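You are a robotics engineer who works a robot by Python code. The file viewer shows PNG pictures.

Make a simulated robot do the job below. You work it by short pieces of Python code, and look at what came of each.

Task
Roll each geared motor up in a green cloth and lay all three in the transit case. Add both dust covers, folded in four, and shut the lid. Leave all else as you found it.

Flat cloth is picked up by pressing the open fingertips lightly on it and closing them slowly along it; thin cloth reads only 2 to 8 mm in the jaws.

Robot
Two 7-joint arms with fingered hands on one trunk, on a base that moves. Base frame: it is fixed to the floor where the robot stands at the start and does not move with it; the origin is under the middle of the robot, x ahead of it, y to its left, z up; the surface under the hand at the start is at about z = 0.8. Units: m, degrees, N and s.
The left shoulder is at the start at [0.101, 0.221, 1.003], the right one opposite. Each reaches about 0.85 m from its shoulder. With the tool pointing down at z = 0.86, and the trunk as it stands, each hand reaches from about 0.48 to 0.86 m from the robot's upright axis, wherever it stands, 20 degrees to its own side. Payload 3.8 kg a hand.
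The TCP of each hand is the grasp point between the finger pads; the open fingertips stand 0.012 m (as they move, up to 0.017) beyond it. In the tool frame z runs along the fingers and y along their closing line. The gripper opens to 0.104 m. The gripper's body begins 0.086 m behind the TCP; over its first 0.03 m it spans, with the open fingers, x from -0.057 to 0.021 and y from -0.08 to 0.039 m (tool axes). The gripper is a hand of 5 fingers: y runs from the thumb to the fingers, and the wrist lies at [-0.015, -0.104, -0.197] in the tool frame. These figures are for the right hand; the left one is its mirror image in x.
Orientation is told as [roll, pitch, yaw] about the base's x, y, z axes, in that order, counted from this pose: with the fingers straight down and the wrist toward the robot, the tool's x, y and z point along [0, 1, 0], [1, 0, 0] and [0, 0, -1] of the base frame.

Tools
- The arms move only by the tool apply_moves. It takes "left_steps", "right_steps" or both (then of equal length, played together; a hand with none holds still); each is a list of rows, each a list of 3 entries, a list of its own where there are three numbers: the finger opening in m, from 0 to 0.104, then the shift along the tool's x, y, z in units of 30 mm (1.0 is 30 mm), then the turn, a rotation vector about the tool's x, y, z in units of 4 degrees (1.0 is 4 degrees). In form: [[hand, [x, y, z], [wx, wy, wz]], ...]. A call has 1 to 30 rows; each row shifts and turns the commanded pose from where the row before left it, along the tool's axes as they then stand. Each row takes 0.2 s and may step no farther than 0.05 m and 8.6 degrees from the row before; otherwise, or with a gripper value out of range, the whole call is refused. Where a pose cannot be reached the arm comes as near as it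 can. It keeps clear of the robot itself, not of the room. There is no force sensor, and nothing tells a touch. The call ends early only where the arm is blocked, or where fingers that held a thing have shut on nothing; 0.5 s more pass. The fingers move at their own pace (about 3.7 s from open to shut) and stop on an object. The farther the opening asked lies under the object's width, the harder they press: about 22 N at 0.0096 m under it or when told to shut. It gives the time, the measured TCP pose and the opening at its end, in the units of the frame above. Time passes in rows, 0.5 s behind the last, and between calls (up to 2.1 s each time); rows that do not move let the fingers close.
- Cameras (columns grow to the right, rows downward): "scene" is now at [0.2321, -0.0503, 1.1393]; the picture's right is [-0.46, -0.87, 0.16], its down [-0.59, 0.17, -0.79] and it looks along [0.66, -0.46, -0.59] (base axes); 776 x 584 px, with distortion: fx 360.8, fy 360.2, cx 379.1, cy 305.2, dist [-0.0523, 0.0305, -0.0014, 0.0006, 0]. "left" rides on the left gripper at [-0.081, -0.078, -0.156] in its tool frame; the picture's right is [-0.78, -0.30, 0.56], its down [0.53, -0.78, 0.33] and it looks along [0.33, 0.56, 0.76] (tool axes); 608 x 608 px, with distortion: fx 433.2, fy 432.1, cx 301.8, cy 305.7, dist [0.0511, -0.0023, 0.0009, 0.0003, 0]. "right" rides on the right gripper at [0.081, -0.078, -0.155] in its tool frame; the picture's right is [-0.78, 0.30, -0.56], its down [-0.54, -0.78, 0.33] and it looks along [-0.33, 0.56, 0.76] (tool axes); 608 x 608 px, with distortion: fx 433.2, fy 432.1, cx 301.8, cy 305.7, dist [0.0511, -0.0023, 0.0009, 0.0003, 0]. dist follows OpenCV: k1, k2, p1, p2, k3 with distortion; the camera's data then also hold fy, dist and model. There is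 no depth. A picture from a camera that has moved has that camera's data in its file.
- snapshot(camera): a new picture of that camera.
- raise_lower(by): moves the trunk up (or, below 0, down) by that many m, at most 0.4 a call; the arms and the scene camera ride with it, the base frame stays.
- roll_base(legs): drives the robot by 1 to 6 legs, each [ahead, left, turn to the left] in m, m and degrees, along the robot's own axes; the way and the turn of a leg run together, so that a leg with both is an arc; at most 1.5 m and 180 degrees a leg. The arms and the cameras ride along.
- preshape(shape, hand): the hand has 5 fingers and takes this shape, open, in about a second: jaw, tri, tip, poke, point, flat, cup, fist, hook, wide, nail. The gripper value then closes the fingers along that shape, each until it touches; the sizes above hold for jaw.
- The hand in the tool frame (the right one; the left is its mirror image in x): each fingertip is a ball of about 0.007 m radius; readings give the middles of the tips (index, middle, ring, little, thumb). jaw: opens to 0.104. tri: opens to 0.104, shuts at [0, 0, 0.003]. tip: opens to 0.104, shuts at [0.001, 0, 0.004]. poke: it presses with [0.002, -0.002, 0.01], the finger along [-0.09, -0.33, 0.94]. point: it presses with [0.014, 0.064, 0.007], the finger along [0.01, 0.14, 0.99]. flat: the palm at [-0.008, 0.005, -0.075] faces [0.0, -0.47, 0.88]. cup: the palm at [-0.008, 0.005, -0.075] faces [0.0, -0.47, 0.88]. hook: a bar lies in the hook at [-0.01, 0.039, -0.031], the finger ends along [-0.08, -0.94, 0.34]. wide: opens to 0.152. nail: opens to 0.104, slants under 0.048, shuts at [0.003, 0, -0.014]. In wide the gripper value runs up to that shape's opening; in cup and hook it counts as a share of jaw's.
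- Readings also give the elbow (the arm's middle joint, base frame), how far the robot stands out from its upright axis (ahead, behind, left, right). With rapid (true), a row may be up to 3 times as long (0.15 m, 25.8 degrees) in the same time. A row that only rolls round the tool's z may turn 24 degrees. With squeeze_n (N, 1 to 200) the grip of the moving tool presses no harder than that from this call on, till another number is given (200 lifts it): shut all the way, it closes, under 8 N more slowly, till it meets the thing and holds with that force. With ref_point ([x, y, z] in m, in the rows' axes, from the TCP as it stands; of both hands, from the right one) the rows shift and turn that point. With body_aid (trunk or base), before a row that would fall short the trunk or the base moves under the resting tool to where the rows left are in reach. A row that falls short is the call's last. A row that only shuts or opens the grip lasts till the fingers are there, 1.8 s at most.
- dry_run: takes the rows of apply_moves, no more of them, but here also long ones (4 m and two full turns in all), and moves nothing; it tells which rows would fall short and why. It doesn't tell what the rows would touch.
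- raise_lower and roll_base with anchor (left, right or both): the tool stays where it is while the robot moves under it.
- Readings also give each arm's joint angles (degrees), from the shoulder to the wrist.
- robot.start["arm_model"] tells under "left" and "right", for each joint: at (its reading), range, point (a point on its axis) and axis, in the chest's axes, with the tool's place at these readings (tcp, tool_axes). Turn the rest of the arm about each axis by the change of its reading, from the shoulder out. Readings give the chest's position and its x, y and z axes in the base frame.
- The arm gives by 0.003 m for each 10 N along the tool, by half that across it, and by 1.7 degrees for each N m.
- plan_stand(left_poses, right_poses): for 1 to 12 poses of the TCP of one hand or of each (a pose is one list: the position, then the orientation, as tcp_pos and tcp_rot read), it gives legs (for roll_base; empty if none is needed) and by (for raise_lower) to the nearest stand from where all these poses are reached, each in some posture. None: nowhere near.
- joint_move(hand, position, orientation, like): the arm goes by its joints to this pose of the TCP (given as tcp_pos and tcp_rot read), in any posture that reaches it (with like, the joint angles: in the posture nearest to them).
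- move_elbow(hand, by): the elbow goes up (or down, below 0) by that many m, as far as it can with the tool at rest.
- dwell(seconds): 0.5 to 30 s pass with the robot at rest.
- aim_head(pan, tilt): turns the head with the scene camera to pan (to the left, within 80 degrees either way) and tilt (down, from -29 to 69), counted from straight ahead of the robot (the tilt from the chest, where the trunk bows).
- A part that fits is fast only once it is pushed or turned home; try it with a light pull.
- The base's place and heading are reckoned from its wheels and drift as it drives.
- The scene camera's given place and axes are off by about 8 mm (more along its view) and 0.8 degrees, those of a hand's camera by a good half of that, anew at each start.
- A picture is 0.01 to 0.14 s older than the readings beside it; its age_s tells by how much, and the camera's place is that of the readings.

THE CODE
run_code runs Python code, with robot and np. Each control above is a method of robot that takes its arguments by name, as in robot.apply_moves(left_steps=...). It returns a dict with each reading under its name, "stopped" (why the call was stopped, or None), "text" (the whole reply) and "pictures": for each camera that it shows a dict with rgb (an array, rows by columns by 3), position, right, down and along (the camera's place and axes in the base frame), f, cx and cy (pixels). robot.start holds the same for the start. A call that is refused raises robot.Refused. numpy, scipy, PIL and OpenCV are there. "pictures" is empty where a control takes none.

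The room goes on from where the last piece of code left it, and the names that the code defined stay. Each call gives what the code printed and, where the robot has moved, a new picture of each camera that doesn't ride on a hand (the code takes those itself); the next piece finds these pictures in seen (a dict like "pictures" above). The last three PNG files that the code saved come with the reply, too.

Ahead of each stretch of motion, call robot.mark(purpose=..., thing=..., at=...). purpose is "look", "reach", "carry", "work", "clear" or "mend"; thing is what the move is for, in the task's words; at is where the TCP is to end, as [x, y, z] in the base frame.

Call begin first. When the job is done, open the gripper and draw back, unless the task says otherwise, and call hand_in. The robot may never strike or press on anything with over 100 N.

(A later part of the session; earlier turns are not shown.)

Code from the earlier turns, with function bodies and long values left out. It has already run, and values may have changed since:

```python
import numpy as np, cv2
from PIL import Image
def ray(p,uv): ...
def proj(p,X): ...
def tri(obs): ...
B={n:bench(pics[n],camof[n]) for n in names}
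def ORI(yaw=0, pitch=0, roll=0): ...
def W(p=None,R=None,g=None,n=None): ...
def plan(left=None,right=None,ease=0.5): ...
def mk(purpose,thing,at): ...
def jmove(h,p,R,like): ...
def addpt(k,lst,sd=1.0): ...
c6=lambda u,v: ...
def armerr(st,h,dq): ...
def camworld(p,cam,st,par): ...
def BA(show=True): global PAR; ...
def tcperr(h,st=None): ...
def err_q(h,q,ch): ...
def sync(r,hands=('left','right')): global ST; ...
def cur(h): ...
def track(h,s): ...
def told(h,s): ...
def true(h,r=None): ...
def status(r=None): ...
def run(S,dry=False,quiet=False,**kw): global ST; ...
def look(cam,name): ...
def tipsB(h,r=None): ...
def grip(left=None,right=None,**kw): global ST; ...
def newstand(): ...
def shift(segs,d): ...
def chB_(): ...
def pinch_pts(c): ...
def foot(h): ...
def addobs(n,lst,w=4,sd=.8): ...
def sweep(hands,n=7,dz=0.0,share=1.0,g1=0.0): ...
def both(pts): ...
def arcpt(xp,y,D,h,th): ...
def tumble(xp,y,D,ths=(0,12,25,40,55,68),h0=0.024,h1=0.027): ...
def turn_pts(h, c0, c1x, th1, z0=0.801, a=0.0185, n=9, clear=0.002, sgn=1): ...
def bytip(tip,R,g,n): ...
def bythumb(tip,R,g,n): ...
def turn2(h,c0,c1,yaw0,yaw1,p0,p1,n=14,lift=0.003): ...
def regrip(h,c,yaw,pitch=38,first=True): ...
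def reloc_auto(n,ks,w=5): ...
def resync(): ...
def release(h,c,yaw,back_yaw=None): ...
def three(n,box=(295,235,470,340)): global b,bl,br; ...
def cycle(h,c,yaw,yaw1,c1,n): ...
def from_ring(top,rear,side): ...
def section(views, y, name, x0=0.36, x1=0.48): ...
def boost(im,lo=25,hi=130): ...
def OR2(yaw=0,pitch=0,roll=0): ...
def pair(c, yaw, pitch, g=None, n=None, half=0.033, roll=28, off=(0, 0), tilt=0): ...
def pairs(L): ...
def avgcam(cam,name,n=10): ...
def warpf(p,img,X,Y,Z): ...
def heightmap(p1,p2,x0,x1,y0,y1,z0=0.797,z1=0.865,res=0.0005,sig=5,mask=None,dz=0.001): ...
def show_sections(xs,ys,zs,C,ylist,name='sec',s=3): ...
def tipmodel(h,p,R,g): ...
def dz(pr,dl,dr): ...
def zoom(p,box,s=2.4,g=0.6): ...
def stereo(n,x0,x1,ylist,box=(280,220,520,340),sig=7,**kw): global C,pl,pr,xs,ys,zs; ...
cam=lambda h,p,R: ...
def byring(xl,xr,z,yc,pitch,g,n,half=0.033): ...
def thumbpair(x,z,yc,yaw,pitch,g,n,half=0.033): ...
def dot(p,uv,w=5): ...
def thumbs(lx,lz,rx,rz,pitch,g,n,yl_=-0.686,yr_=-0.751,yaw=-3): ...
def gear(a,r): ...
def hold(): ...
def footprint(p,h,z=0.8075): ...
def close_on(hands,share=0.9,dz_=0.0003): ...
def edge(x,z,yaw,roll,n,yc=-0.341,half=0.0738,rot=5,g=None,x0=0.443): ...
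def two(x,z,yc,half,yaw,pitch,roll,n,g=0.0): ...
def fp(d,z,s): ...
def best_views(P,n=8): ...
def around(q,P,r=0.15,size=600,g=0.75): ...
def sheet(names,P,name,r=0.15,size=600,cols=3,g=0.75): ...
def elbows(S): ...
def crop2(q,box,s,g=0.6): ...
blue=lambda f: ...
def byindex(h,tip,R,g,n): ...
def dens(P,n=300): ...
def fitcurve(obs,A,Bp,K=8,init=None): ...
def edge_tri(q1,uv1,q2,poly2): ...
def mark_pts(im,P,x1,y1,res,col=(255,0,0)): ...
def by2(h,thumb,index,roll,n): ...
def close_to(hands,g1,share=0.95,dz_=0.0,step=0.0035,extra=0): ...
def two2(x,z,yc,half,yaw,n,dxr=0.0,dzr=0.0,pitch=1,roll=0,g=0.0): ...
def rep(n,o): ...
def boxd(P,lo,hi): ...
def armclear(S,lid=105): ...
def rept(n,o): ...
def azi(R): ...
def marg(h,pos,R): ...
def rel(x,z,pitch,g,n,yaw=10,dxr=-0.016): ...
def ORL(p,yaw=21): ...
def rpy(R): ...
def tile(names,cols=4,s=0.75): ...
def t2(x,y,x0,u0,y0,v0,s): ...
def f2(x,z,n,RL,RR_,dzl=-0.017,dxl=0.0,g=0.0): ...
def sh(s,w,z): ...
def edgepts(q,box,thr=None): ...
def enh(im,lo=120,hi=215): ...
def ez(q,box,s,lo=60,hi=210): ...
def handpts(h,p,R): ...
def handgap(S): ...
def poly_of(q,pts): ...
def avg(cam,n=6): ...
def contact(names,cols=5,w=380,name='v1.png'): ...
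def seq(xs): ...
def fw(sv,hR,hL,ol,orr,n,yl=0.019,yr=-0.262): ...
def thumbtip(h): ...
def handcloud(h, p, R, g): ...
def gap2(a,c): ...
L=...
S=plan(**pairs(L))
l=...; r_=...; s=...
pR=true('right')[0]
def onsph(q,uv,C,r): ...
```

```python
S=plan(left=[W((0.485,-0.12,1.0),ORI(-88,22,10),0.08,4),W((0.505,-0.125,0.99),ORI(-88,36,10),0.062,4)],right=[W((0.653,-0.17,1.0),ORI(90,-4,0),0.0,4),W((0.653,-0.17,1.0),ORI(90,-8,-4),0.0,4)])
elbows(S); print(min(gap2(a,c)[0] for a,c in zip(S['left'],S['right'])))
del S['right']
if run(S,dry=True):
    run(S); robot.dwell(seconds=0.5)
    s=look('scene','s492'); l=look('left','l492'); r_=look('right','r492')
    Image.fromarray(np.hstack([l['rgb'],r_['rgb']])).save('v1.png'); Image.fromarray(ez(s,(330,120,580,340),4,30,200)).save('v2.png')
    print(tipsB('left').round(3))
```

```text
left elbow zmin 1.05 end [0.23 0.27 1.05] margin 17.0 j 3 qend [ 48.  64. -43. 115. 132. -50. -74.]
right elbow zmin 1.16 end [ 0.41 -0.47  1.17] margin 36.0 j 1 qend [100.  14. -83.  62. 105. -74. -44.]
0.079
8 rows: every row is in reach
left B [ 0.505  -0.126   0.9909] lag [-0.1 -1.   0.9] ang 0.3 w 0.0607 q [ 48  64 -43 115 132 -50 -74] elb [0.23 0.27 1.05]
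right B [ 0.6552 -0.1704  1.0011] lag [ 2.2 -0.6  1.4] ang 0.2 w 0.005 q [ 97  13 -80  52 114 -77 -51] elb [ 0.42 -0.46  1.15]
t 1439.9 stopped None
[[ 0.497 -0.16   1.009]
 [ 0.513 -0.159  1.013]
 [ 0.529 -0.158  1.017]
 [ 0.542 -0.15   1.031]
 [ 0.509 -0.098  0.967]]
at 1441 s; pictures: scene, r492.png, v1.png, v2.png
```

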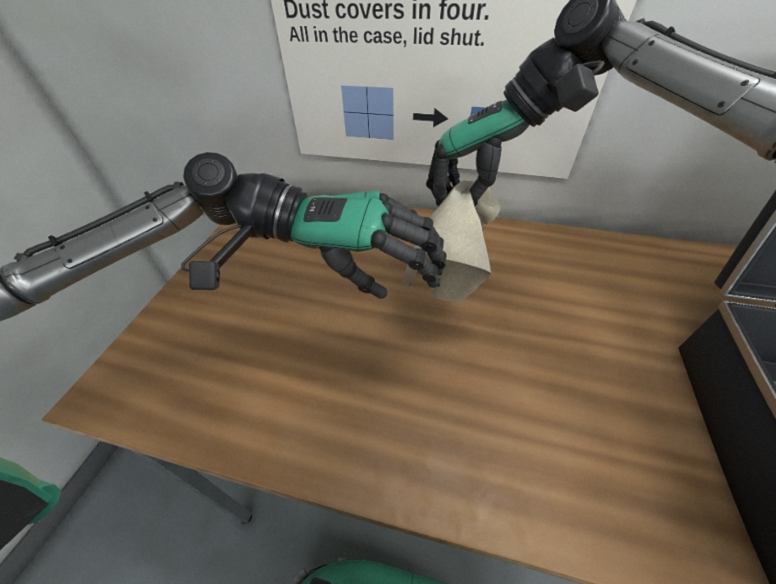

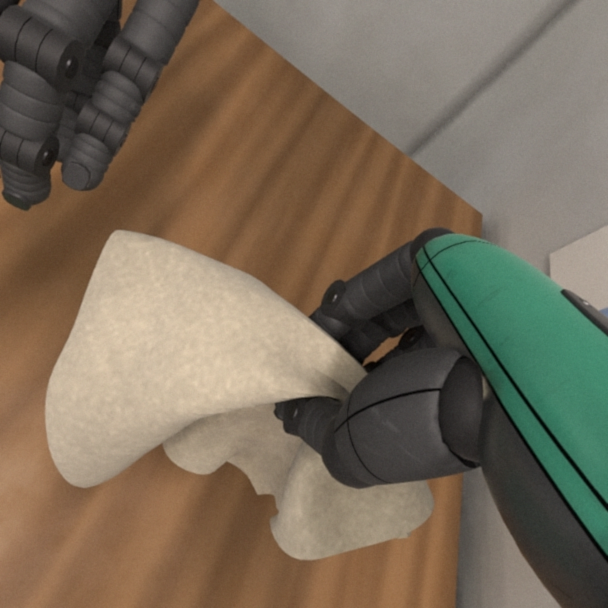

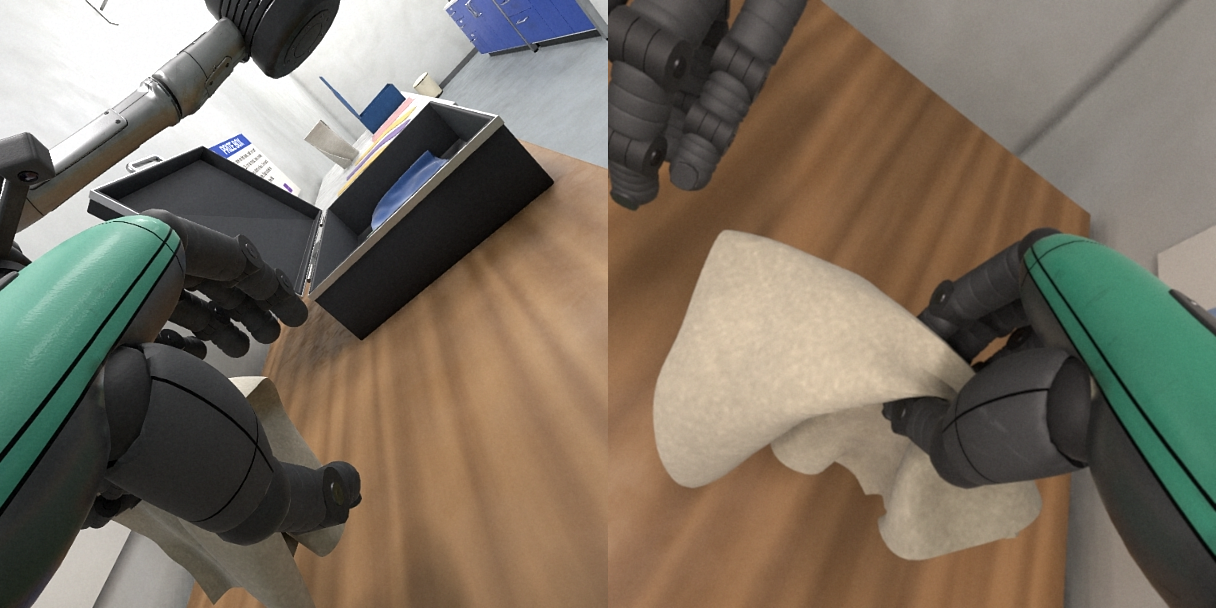

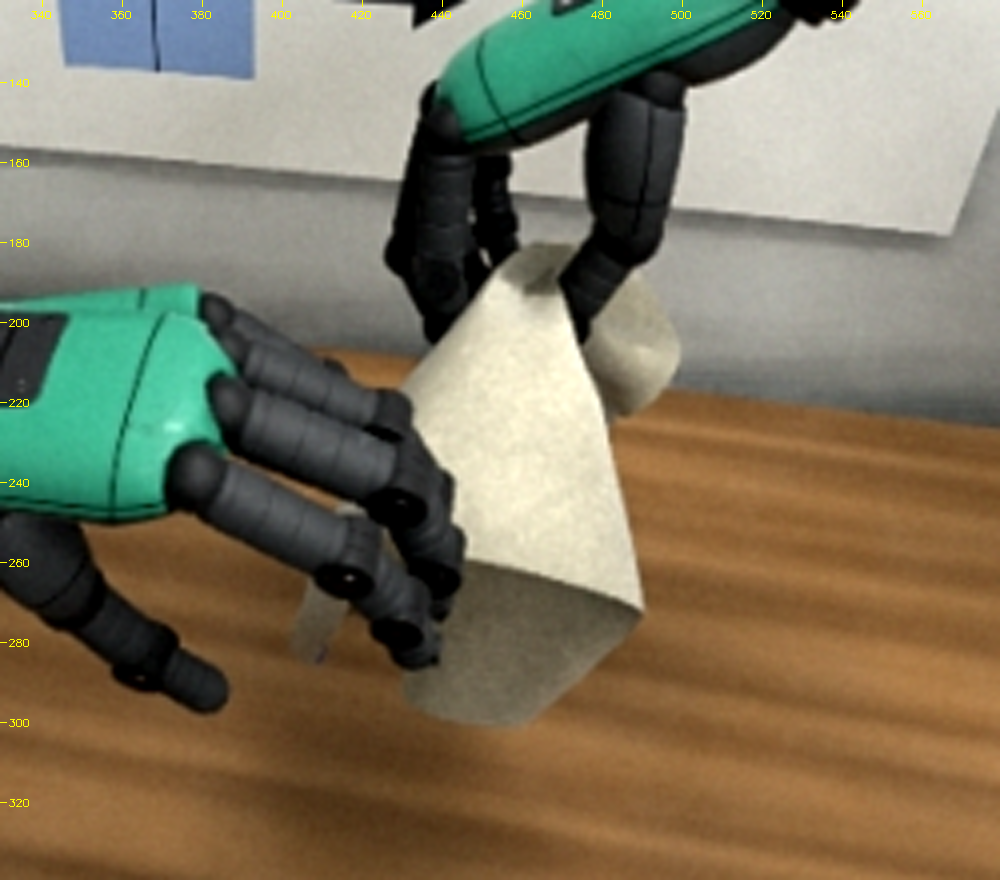

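```python
sa=avg('scene'); ra=avg('right'); la=avg('left')
Image.fromarray(ez(la,(80,350,400,608),4,20,200)).save('v1.png'); Image.fromarray(ez(sa,(390,170,510,310),7,30,220)).save('v2.png')
print('corner',tri([(la,(268,377)),(ra,(118,231))]),tri([(la,(268,377)),(ra,(118,231)),(sa,(415,246))]))
rim=[(118,231),(95,275),(70,335),(48,385),(46,430),(60,470),(85,486)]
for uv in [(447,259),(465,263),(480,268),(490,272)]: print(uv,edge_tri(sa,uv,ra,rim))
crestR=[(118,231),(160,240),(210,258),(250,277),(290,305),(330,340)]
for uv in [(250,376),(232,378)]: print('crest',uv,edge_tri(la,uv,ra,crestR))
print('lower right',tri([(la,(328,556)),(sa,(455,301))]))
```

```text
corner (array([ 0.5455, -0.1512,  0.9958]), [array([-20.6,  18.5]), array([-37.9,  -0.7])]) (array([ 0.5456, -0.1417,  1.0011]), [array([-33.6,  25. ]), array([-22.6, -23.6]), array([8.5, 9.6])])
(447, 259) (array([ 0.5603, -0.1692,  0.9886]), np.float64(0.5))
(465, 263) (array([ 0.5647, -0.1916,  0.9828]), np.float64(0.2))
(480, 268) (array([ 0.5707, -0.2112,  0.973 ]), np.float64(0.1))
(490, 272) (array([ 0.5884, -0.2263,  0.9533]), np.float64(0.0))
crest (250, 376) (array([ 0.5494, -0.1533,  1.002 ]), np.float64(59.8))
crest (232, 378) (array([ 0.5534, -0.1544,  1.0073]), np.float64(39.2))
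lower right (array([ 0.6394, -0.1873,  0.8441]), [array([10.8, -0.9]), array([ 0.2, -4.7])])
at 1441 s; pictures: tmp_left.png, v1.png, v2.png
```

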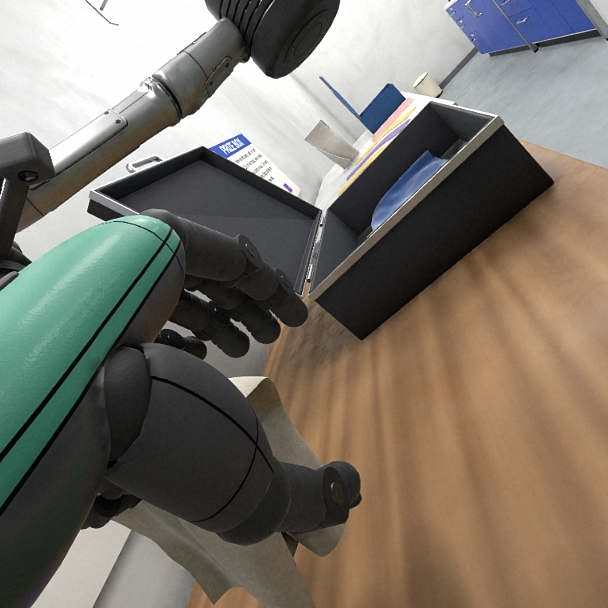

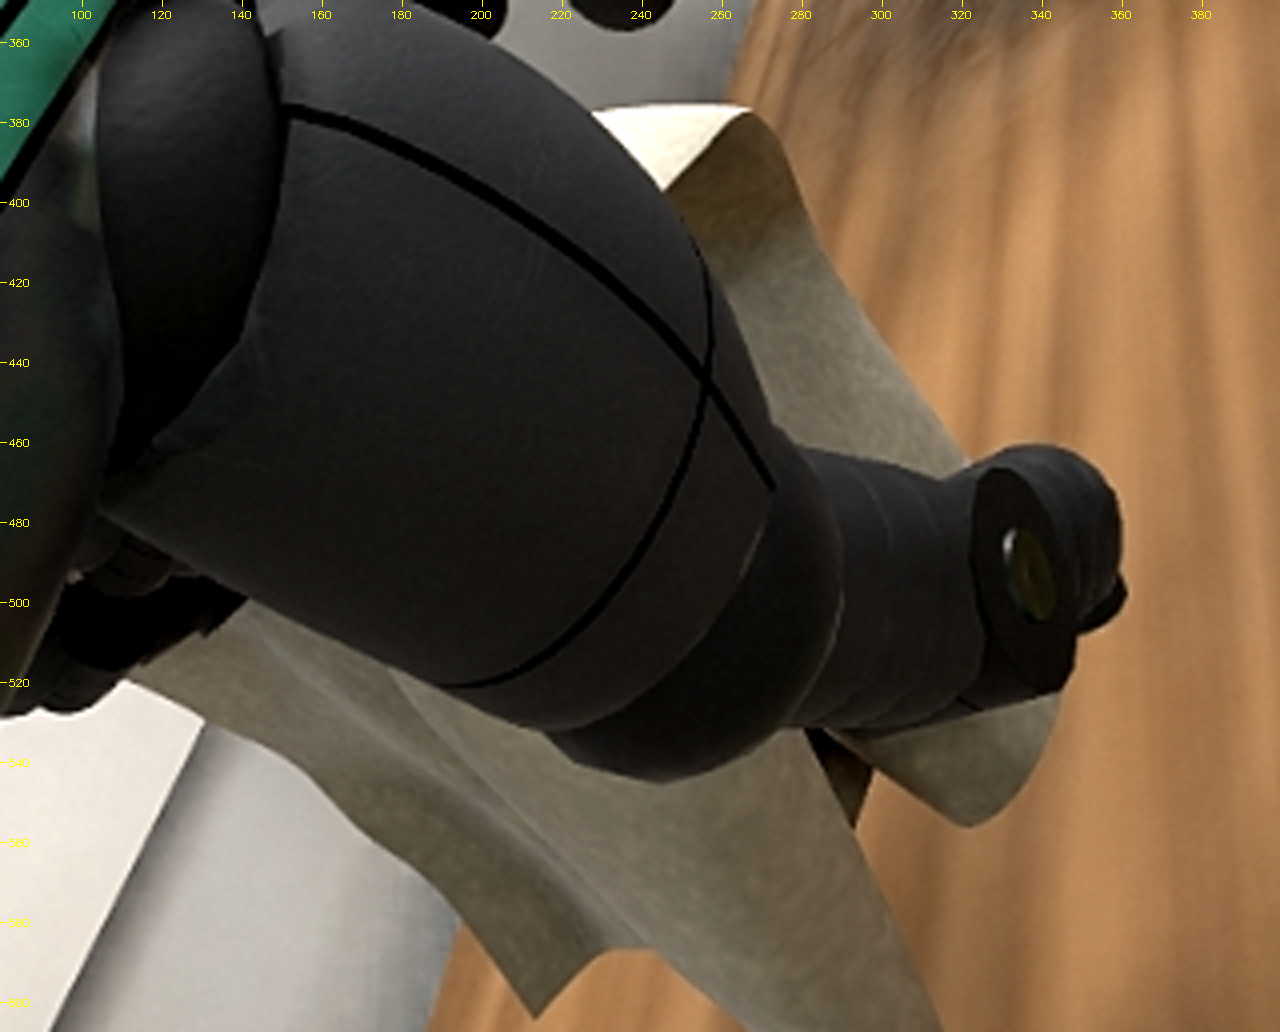

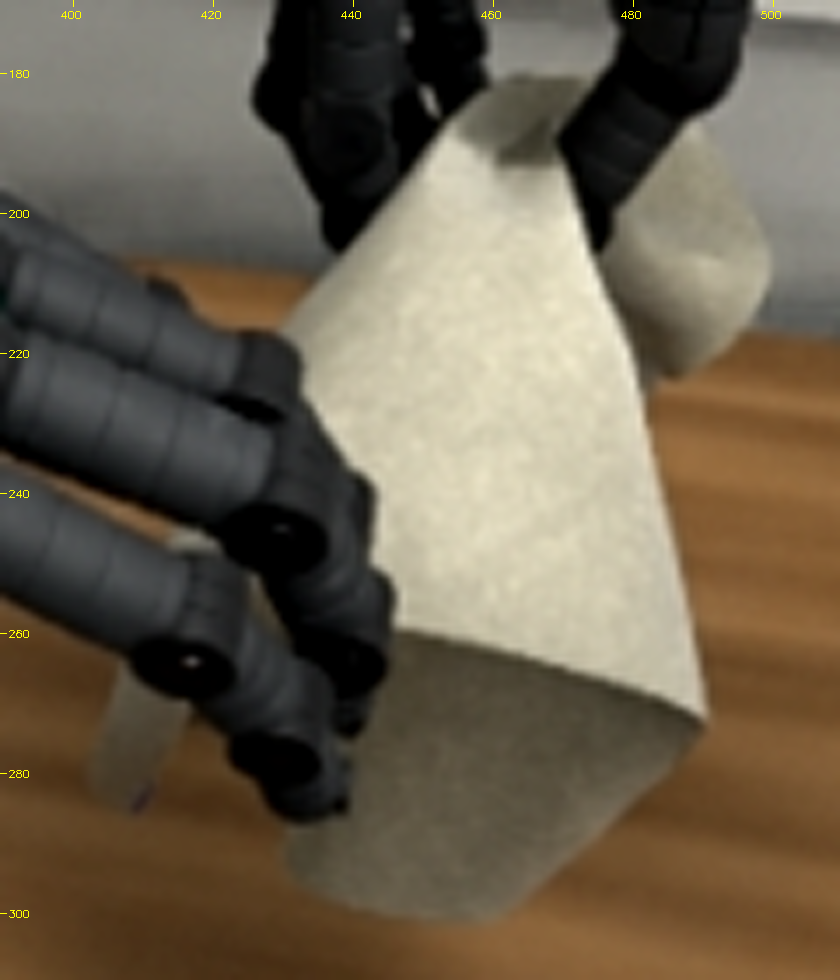

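```python
K=tri([(ra,(118,231)),(sa,(415,246))]); print('K',K)
wallL=[(268,377),(276,388),(285,410),(300,437),(320,465),(338,495),(345,522),(338,542),(325,556),(305,545),(285,532)]
pts=[]
for uv in [(490,272),(484,279),(476,287),(468,295),(460,301),(448,301),(437,298),(431,292)]:
    X,e=edge_tri(sa,uv,la,wallL); pts.append(X); print(uv,X,e,round(np.linalg.norm(X-pR),3))
for uv in [(46,430),(60,470),(85,486)]: print('R',uv,edge_tri(ra,uv,la,wallL))
wl=[(262,500),(280,532),(295,562),(315,607)]
for uv in [(412,250),(406,265),(403,278)]: print('Lwall',uv,edge_tri(sa,uv,la,wl))
l1=B['l491']
wl1=[(200,505),(225,523),(255,545),(288,570),(294,582),(285,597)]
for uv in [(412,250),(406,265),(403,278),(408,285)]: print('Lwall1',uv,edge_tri(sa,uv,l1,wl1))
print('two-left',[edge_tri(la,u,l1,wl1) for u in wl[1:]])
print(proj(la,K[0]),proj(l1,K[0]))
```

```text
K (array([ 0.5582, -0.1351,  0.9982]), [array([ 14.4, -12.6]), array([4.9, 4.2])])
(490, 272) [ 0.5884 -0.2263  0.9533] 0.0 0.099
(484, 279) [ 0.7012 -0.2319  0.8357] 0.0 0.182
(476, 287) [ 0.6024 -0.2141  0.9084] 0.2 0.115
(468, 295) [ 0.6046 -0.2055  0.8872] 0.0 0.129
(460, 301) [ 0.6153 -0.1959  0.8609] 0.9 0.148
(448, 301) [ 0.5955 -0.1777  0.8787] 3.2 0.136
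(437, 298) [ 0.5806 -0.1617  0.895 ] 0.0 0.13
(431, 292) [ 0.5595 -0.1539  0.9272] 0.1 0.122
R (46, 430) (array([ 0.5755, -0.2175,  0.9724]), np.float64(1.3))
R (60, 470) (array([ 0.587 , -0.2259,  0.9553]), np.float64(0.1))
R (85, 486) (array([ 0.5997, -0.2258,  0.9335]), np.float64(0.0))
Lwall (412, 250) (array([ 0.5752, -0.123 ,  0.9689]), np.float64(30.7))
Lwall (406, 265) (array([ 0.5617, -0.1177,  0.966 ]), np.float64(3.0))
Lwall (403, 278) (array([ 0.5763, -0.1111,  0.9287]), np.float64(0.0))
Lwall1 (412, 250) (array([ 0.5327, -0.1301,  1.0109]), np.float64(24.1))
Lwall1 (406, 265) (array([ 0.5272, -0.1243,  0.9987]), np.float64(0.1))
Lwall1 (403, 278) (array([ 0.5572, -0.115 ,  0.9475]), np.float64(0.0))
Lwall1 (408, 285) (array([ 0.6227, -0.1102,  0.8699]), np.float64(0.8))
two-left [(array([ 0.5829, -0.1276,  0.9376]), np.float64(0.2)), (array([ 0.5886, -0.1227,  0.9217]), np.float64(0.0)), (array([ 0.5946, -0.1128,  0.9012]), np.float64(0.0))]
[219.73729637 429.27447925] [178.91152323 517.92265983]
at 1441 s; pictures: none, as the robot has not moved
```

```python
L=[(W((0.515,-0.075,0.99),ORI(-85,40,6),0.05,4),W((0.645,-0.19,1.0),ORI(76,0,0),0.0,4)),
   (W((0.545,-0.085,0.99),ORI(-80,45,0),0.036,6),W((0.605,-0.245,1.0),ORI(40,0,-7),0.0,6)),
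   (W((0.555,-0.112,0.992),ORI(-78,46,0),0.034,6),W((0.578,-0.27,1.0),ORI(12,0,-11),0.0,6))]
S=plan(**pairs(L)); elbows(S); armclear(S); print(min(gap2(a,c)[0] for a,c in zip(S['left'],S['right'])))
print(gap2(((0.56,-0.183,1.025),ORI(-78,48,0),0.003),((0.578,-0.27,1.0),ORI(12,0,-11),0.005)))
if run(S,dry=True):
    mk('reach','dust cover (beige): near end of the crest',(0.56,-0.185,0.995)); run(S); robot.dwell(seconds=0.8)
    s=look('scene','s493'); l=look('left','l493'); r_=look('right','r493')
    Image.fromarray(np.hstack([l['rgb'],r_['rgb']])).save('v1.png'); Image.fromarray(ez(s,(380,140,630,360),4,30,200)).save('v2.png')
    print(tipsB('left').round(3))
```

```text
left elbow zmin 1.01 end [0.23 0.25 1.01] margin 22.0 j 4 qend [ 37.  54. -31. 106. 132. -50. -69.]
right elbow zmin 1.15 end [ 0.37 -0.58  1.21] margin 29.0 j 3 qend [111.  38. -96. 115.  62. -81.  65.]
left axis to case (np.float64(0.649), 0, 0) lid (np.float64(0.668), 0, 23) table (np.float64(0.212), 15, 13)
right axis to case (np.float64(0.253), 2, 11) lid (np.float64(0.246), 1, 19) table (np.float64(0.353), 0, 6)
0.08
(np.float64(0.043), (np.int64(2), np.int64(20)))
16 rows: every row is in reach
left B [ 0.5555 -0.113   0.9928] lag [ 0.5 -1.5  1.4] ang 0.1 w 0.035 q [ 45  60 -42 106 142 -46 -75] elb [0.24 0.26 1.04]
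right B [ 0.5799 -0.2708  1.0011] lag [ 1.9 -0.9  1.3] ang 0.3 w 0.0043 q [ 114   38 -100  115   64  -78   65] elb [ 0.36 -0.58  1.22]
t 1444.4 stopped None
[[ 0.553 -0.132  1.007]
 [ 0.571 -0.13   1.007]
 [ 0.585 -0.124  1.009]
 [ 0.6   -0.114  1.021]
 [ 0.552 -0.099  0.972]]
at 1448 s; pictures: scene, r493.png, v1.png, v2.png
```

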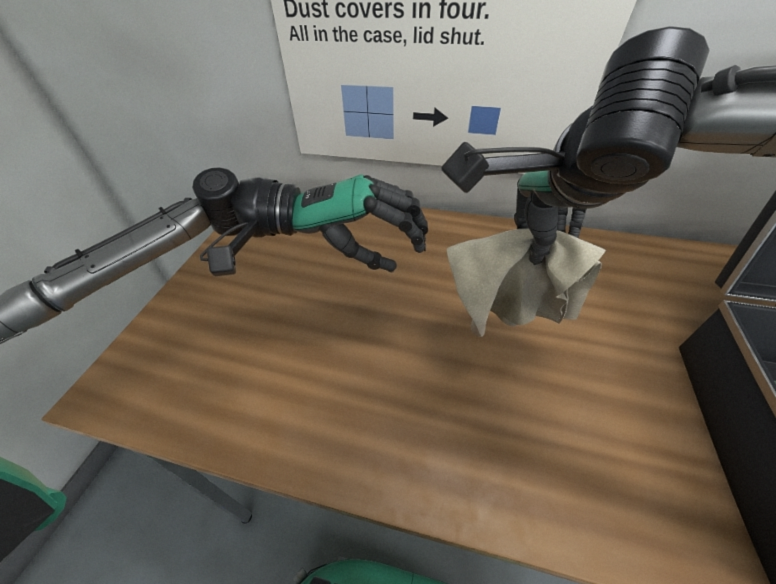

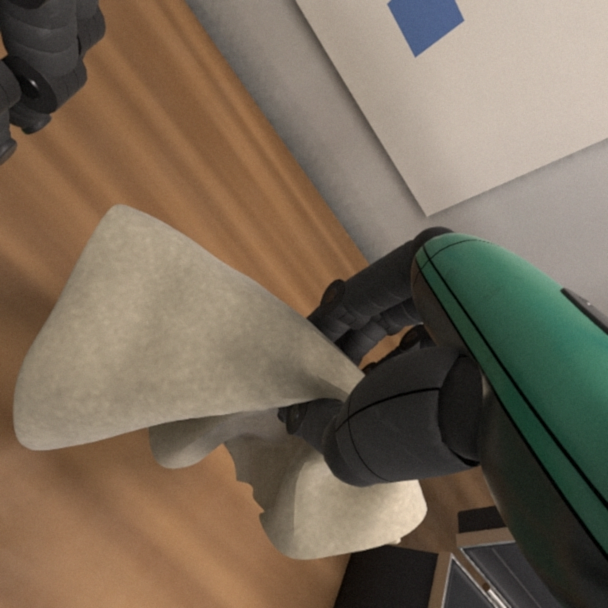

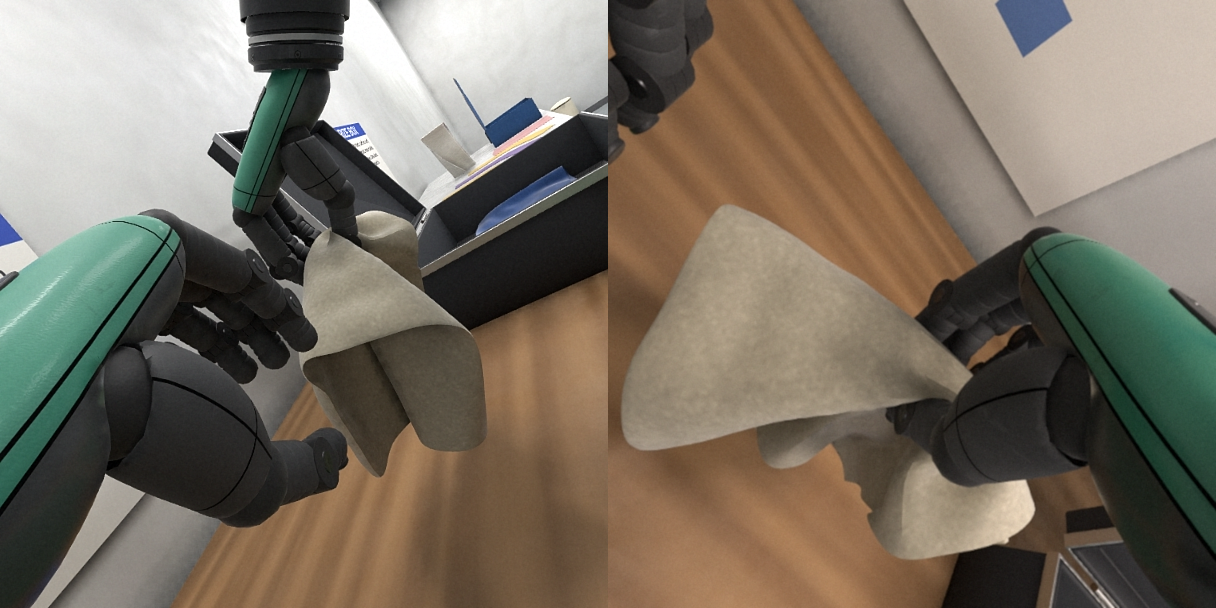

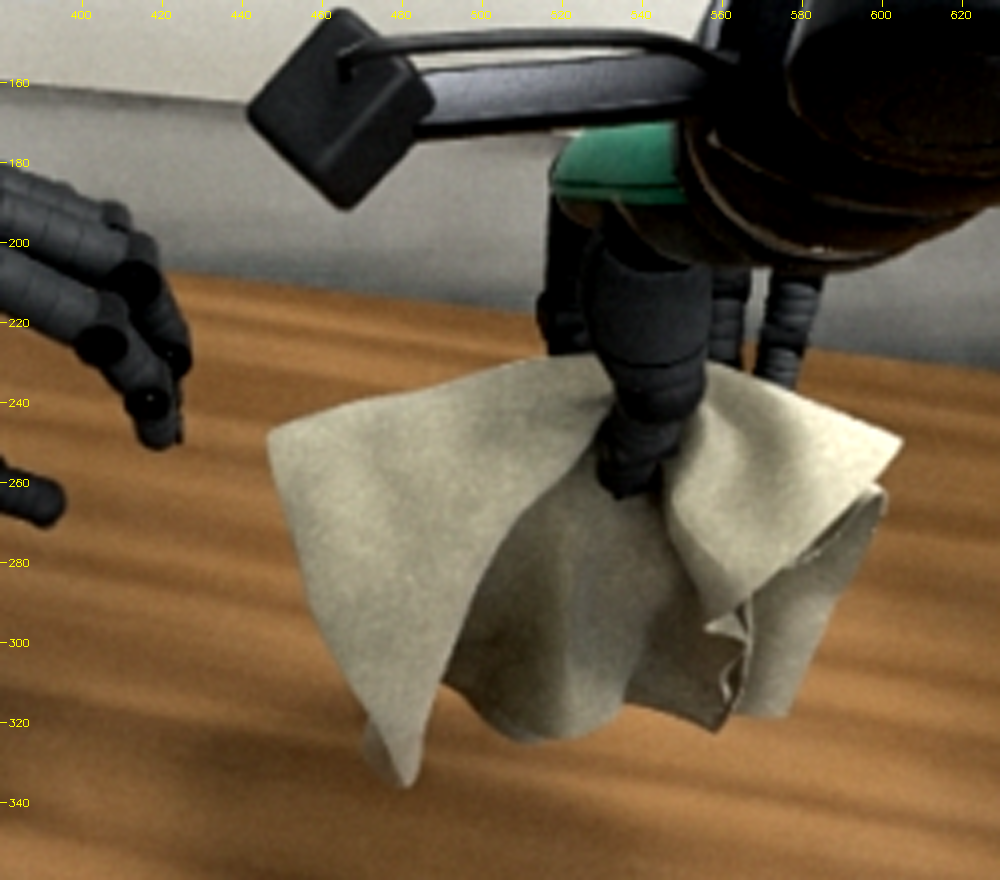

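```python
sa=avg('scene'); ra=avg('right'); la=avg('left'); pR=true('right')[0]
Image.fromarray(ez(la,(270,190,510,490),4,20,200)).save('v1.png'); Image.fromarray(ez(sa,(430,210,620,350),7,30,220)).save('v2.png')
print('K',tri([(la,(302,360)),(ra,(119,205)),(sa,(446,248))]))
rimR=[(119,205),(90,245),(60,295),(30,345),(16,390),(15,430),(28,449)]
E=[]
for uv in [(302,360),(330,352),(365,341),(400,330),(430,324),(455,327),(472,340)]:
    X,e=edge_tri(la,uv,ra,rimR); E.append(X); print(uv,X,e,proj(sa,X).round())
print('corner R',tri([(la,(480,443)),(ra,(172,468)),(sa,(515,325))]))
print('tip L',tri([(la,(381,476)),(sa,(472,328))]))
```

```text
K (array([ 0.5847, -0.1656,  0.9865]), [array([1.6, 0.6]), array([-2.1, -1.4]), array([ 0.7, -0.8])])
(302, 360) [ 0.5852 -0.1662  0.9868] 2.6 [447. 247.]
(330, 352) [ 0.5705 -0.1703  0.9823] 0.0 [449. 257.]
(365, 341) [ 0.5527 -0.177   0.9766] 0.4 [452. 271.]
(400, 330) [ 0.5355 -0.1834  0.9712] 0.8 [454. 284.]
(430, 324) [ 0.5228 -0.1916  0.9638] 0.7 [459. 297.]
(455, 327) [ 0.5156 -0.2006  0.9528] 0.1 [465. 309.]
(472, 340) [ 0.5143 -0.2087  0.9382] 0.3 [470. 318.]
corner R (array([ 0.5811, -0.2923,  0.8363]), [array([-14.2, -21.8]), array([-11.7, -30.8]), array([ 3.8, 12.8])])
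tip L (array([ 0.6074, -0.2186,  0.8496]), [array([37.9,  7.6]), array([  1. , -16.9])])
at 1450 s; pictures: tmp_left.png, v1.png, v2.png
```

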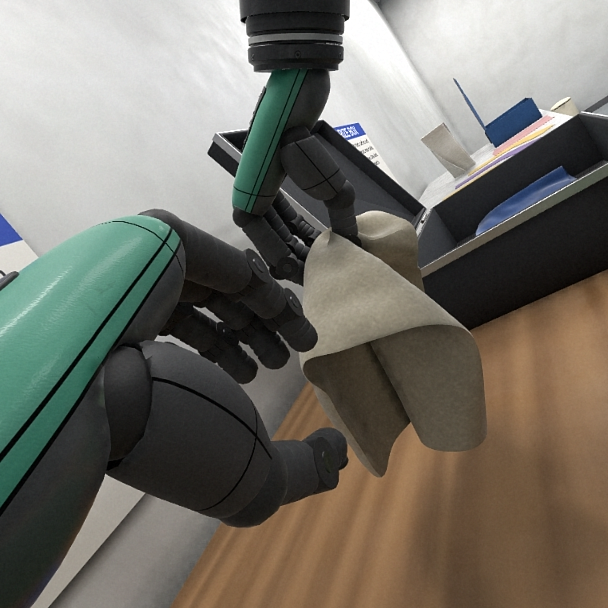

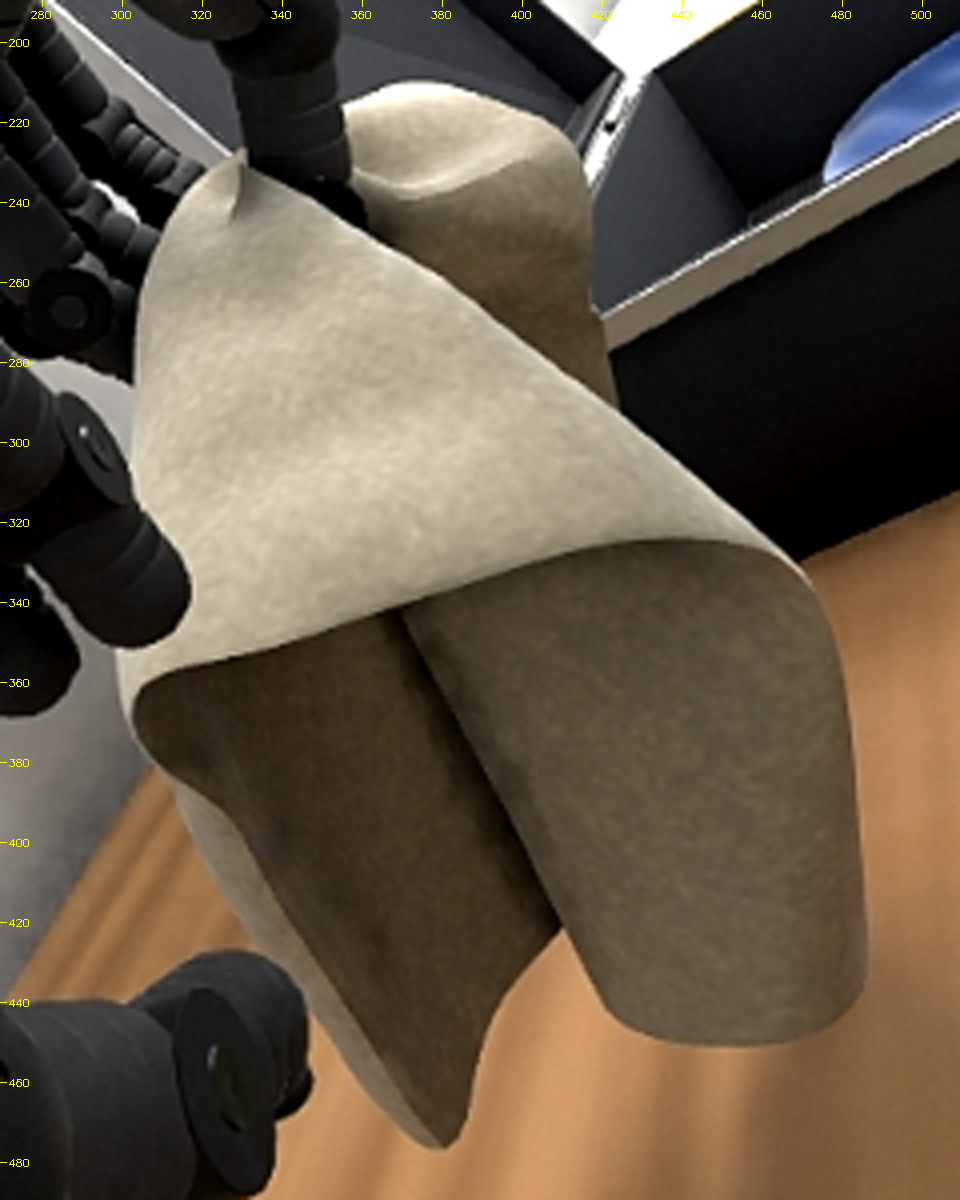

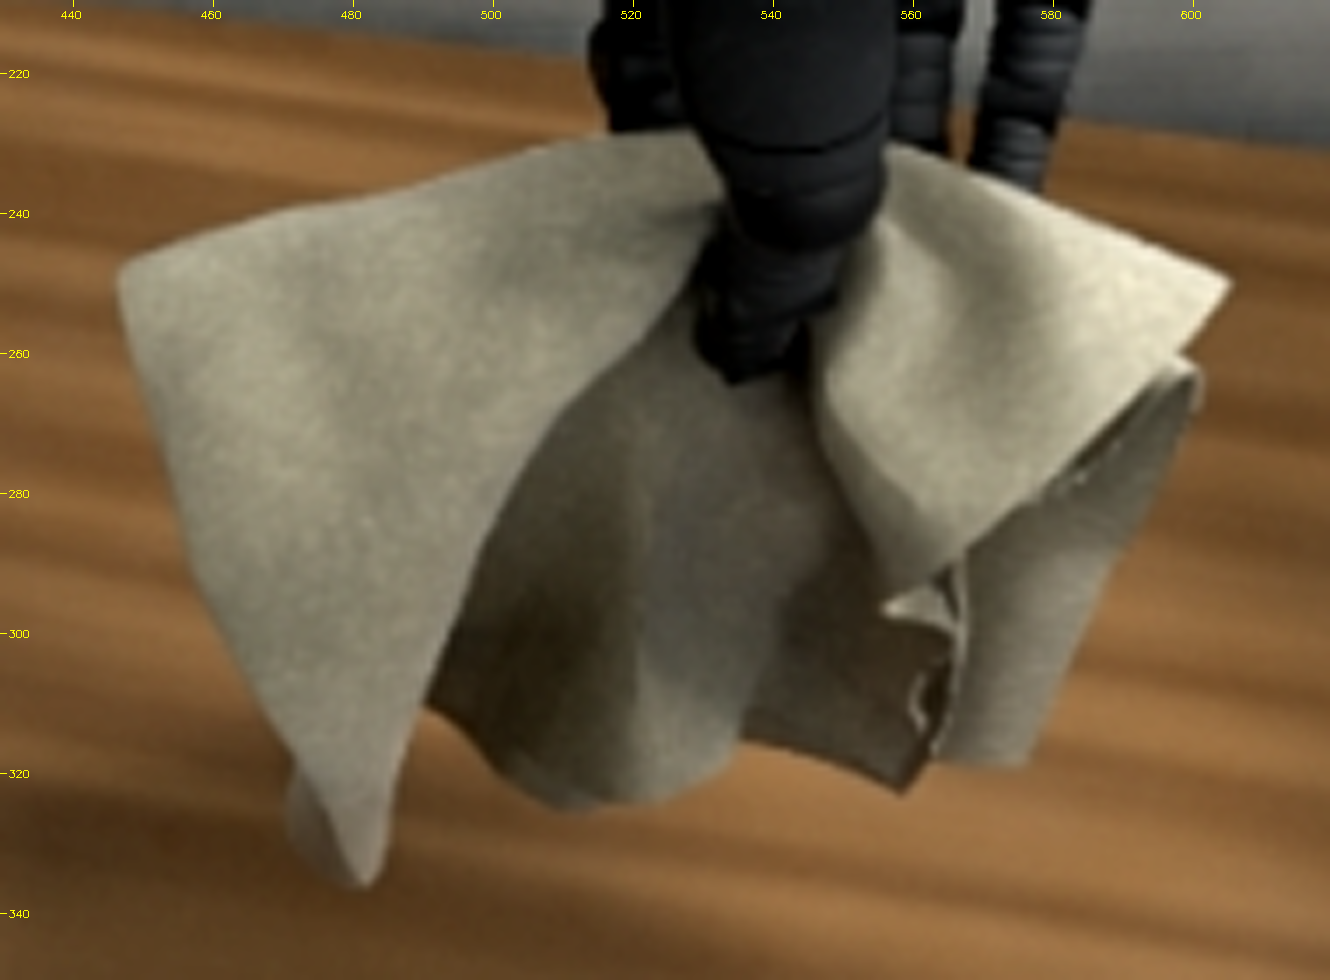

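```python
print(tri([(la,(486,435)),(sa,(482,336))]),tri([(la,(470,450)),(sa,(472,325))]))
Rf=ORI(-74,56,10); tf=np.array([0.5635,-0.190,0.9665]); dirn=np.array([0.28,-0.96,0])
S=plan(left=[bythumb(tf-0.04*dirn+[0,0,-0.002],Rf,0.037,4),bythumb(tf,Rf,0.037,4)])
elbows(S); print(min(gap2(a,(*cur('right'),0.005))[0] for a in S['left'])); print(tipmodel('left',*S['left'][-1]).round(3))
if run(S,dry=True):
    run(S)
    s=look('scene','s494'); l=look('left','l494'); r_=look('right','r494')
    Image.fromarray(np.hstack([ez(l,(200,200,560,560),2,20,200),ez(r_,(0,120,360,480),2,20,200)])).save('v1.png'); Image.fromarray(ez(s,(380,160,630,360),4,30,200)).save('v2.png')
```

```text
(array([ 0.5515, -0.2346,  0.8603]), [array([-1.3, -0.4]), array([-0.2,  0.5])]) (array([ 0.5611, -0.2178,  0.8665]), [array([-4.3, -1.5]), array([-0.6,  1.7])])
left elbow zmin 0.97 end [0.25 0.21 0.97] margin 22.0 j 4 qend [ 37.  44. -38. 108. 131. -35. -84.]
0.026
[[ 0.559 -0.222  1.007]
 [ 0.575 -0.218  1.01 ]
 [ 0.59  -0.21   1.015]
 [ 0.6   -0.198  1.026]
 [ 0.563 -0.19   0.966]]
8 rows: every row is in reach
left B [ 0.5638 -0.2042  0.9901] lag [ 0.8 -1.7  1. ] ang 0.2 w 0.0366 q [ 40  47 -42 108 136 -33 -87] elb [0.26 0.22 0.98]
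right B [ 0.5801 -0.2709  1.0009] lag [ 2.1 -1.   1.1] ang 0.2 w 0.0043 q [ 114   38 -100  115   64  -78   65] elb [ 0.36 -0.58  1.22]
t 1451.7 stopped None
at 1454 s; pictures: scene, r494.png, v1.png, v2.png
```

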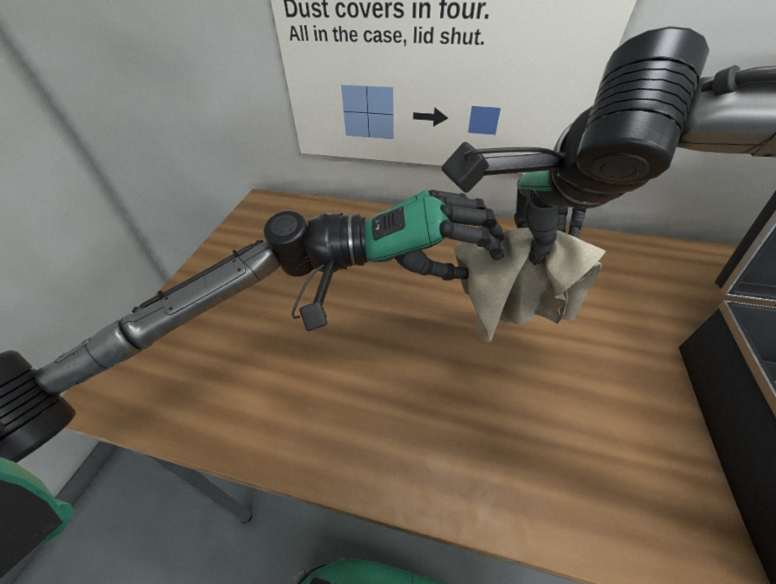

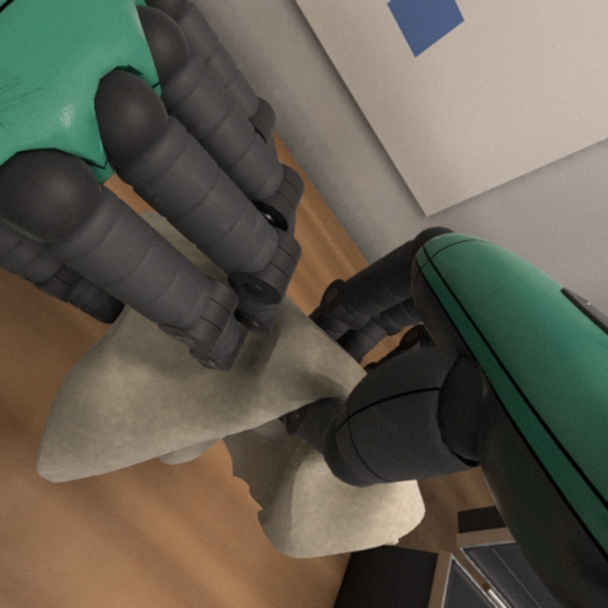

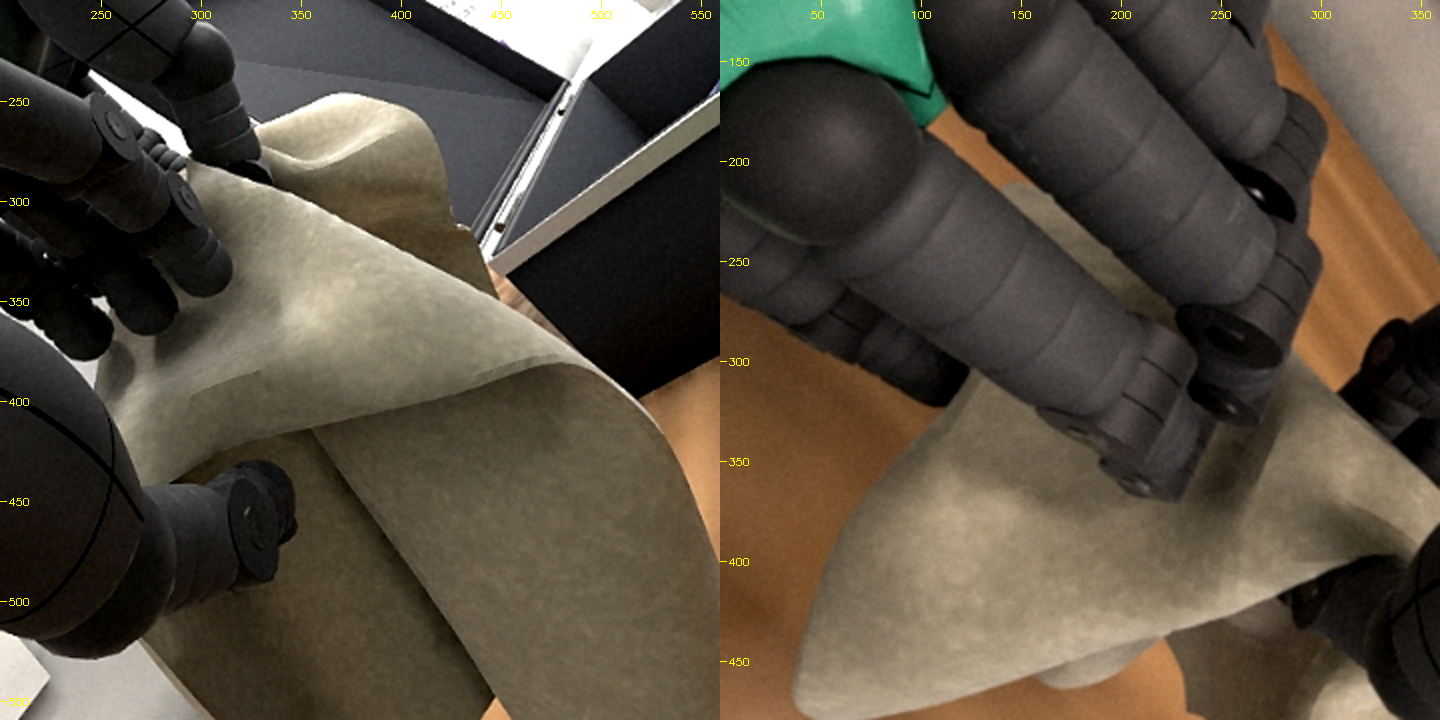

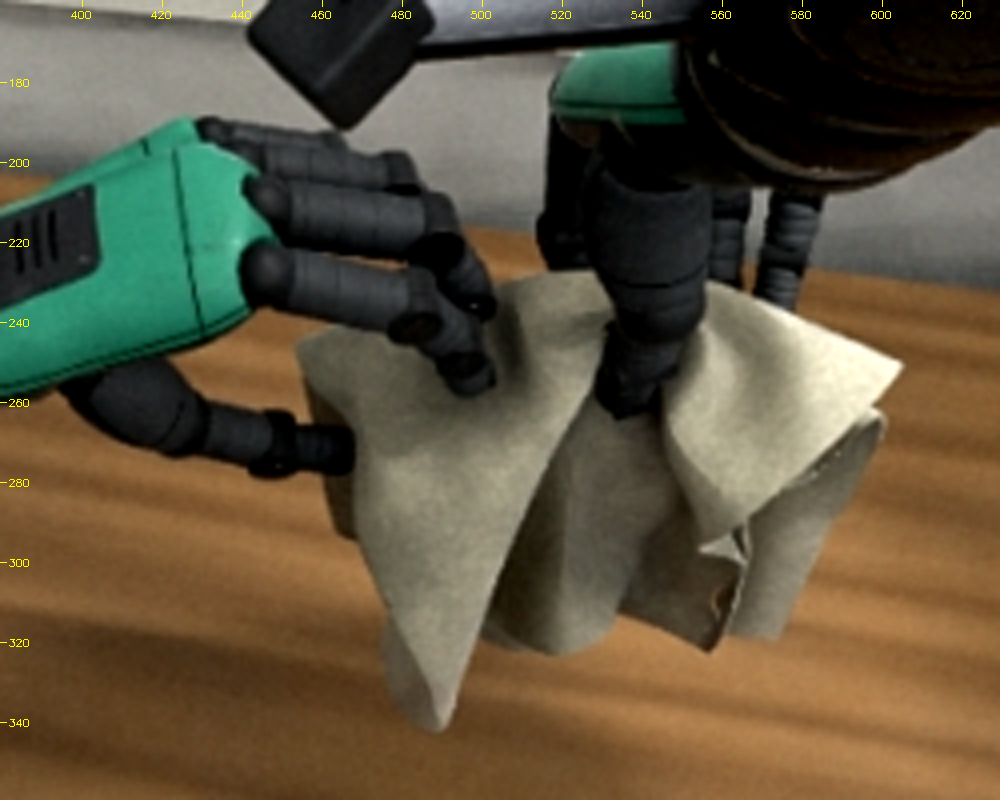

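```python
Rf=ORI(-74,68,10)
S=plan(left=[bythumb(tf+[0,0,0.0],Rf,0.052,4),bythumb(tf+0.008*dirn+[0,0,0.008],Rf,0.052,2),bythumb(tf+0.006*dirn+[0,0,0.022],Rf,0.05,2)])
elbows(S); print(min(gap2(a,(*cur('right'),0.005))[0] for a in S['left'])); print(tipmodel('left',*S['left'][-1]).round(3))
if run(S,dry=True):
    run(S)
    s=look('scene','s495'); l=look('left','l495'); r_=look('right','r495')
    Image.fromarray(np.hstack([ez(l,(200,248,560,608),2,20,200),ez(r_,(0,120,360,480),2,20,200)])).save('v1.png'); Image.fromarray(ez(s,(380,160,630,360),4,30,200)).save('v2.png')
```

```text
left elbow zmin 0.93 end [0.24 0.17 0.93] margin 24.0 j 4 qend [ 29.  34. -28. 105. 135. -42. -92.]
0.018
[[ 0.556 -0.224  1.046]
 [ 0.573 -0.22   1.049]
 [ 0.587 -0.212  1.053]
 [ 0.598 -0.198  1.062]
 [ 0.565 -0.196  0.988]]
8 rows: every row is in reach
left B [ 0.5625 -0.2079  1.0201] lag [-0.1 -1.8  1.3] ang 0.2 w 0.0502 q [ 31  37 -30 105 140 -41 -94] elb [0.24 0.18 0.94]
right B [ 0.5799 -0.2708  1.001 ] lag [ 1.9 -0.9  1.2] ang 0.2 w 0.0043 q [ 114   38 -100  114   64  -78   65] elb [ 0.36 -0.58  1.22]
t 1458.2 stopped None
at 1459 s; pictures: scene, r495.png, v1.png, v2.png
```

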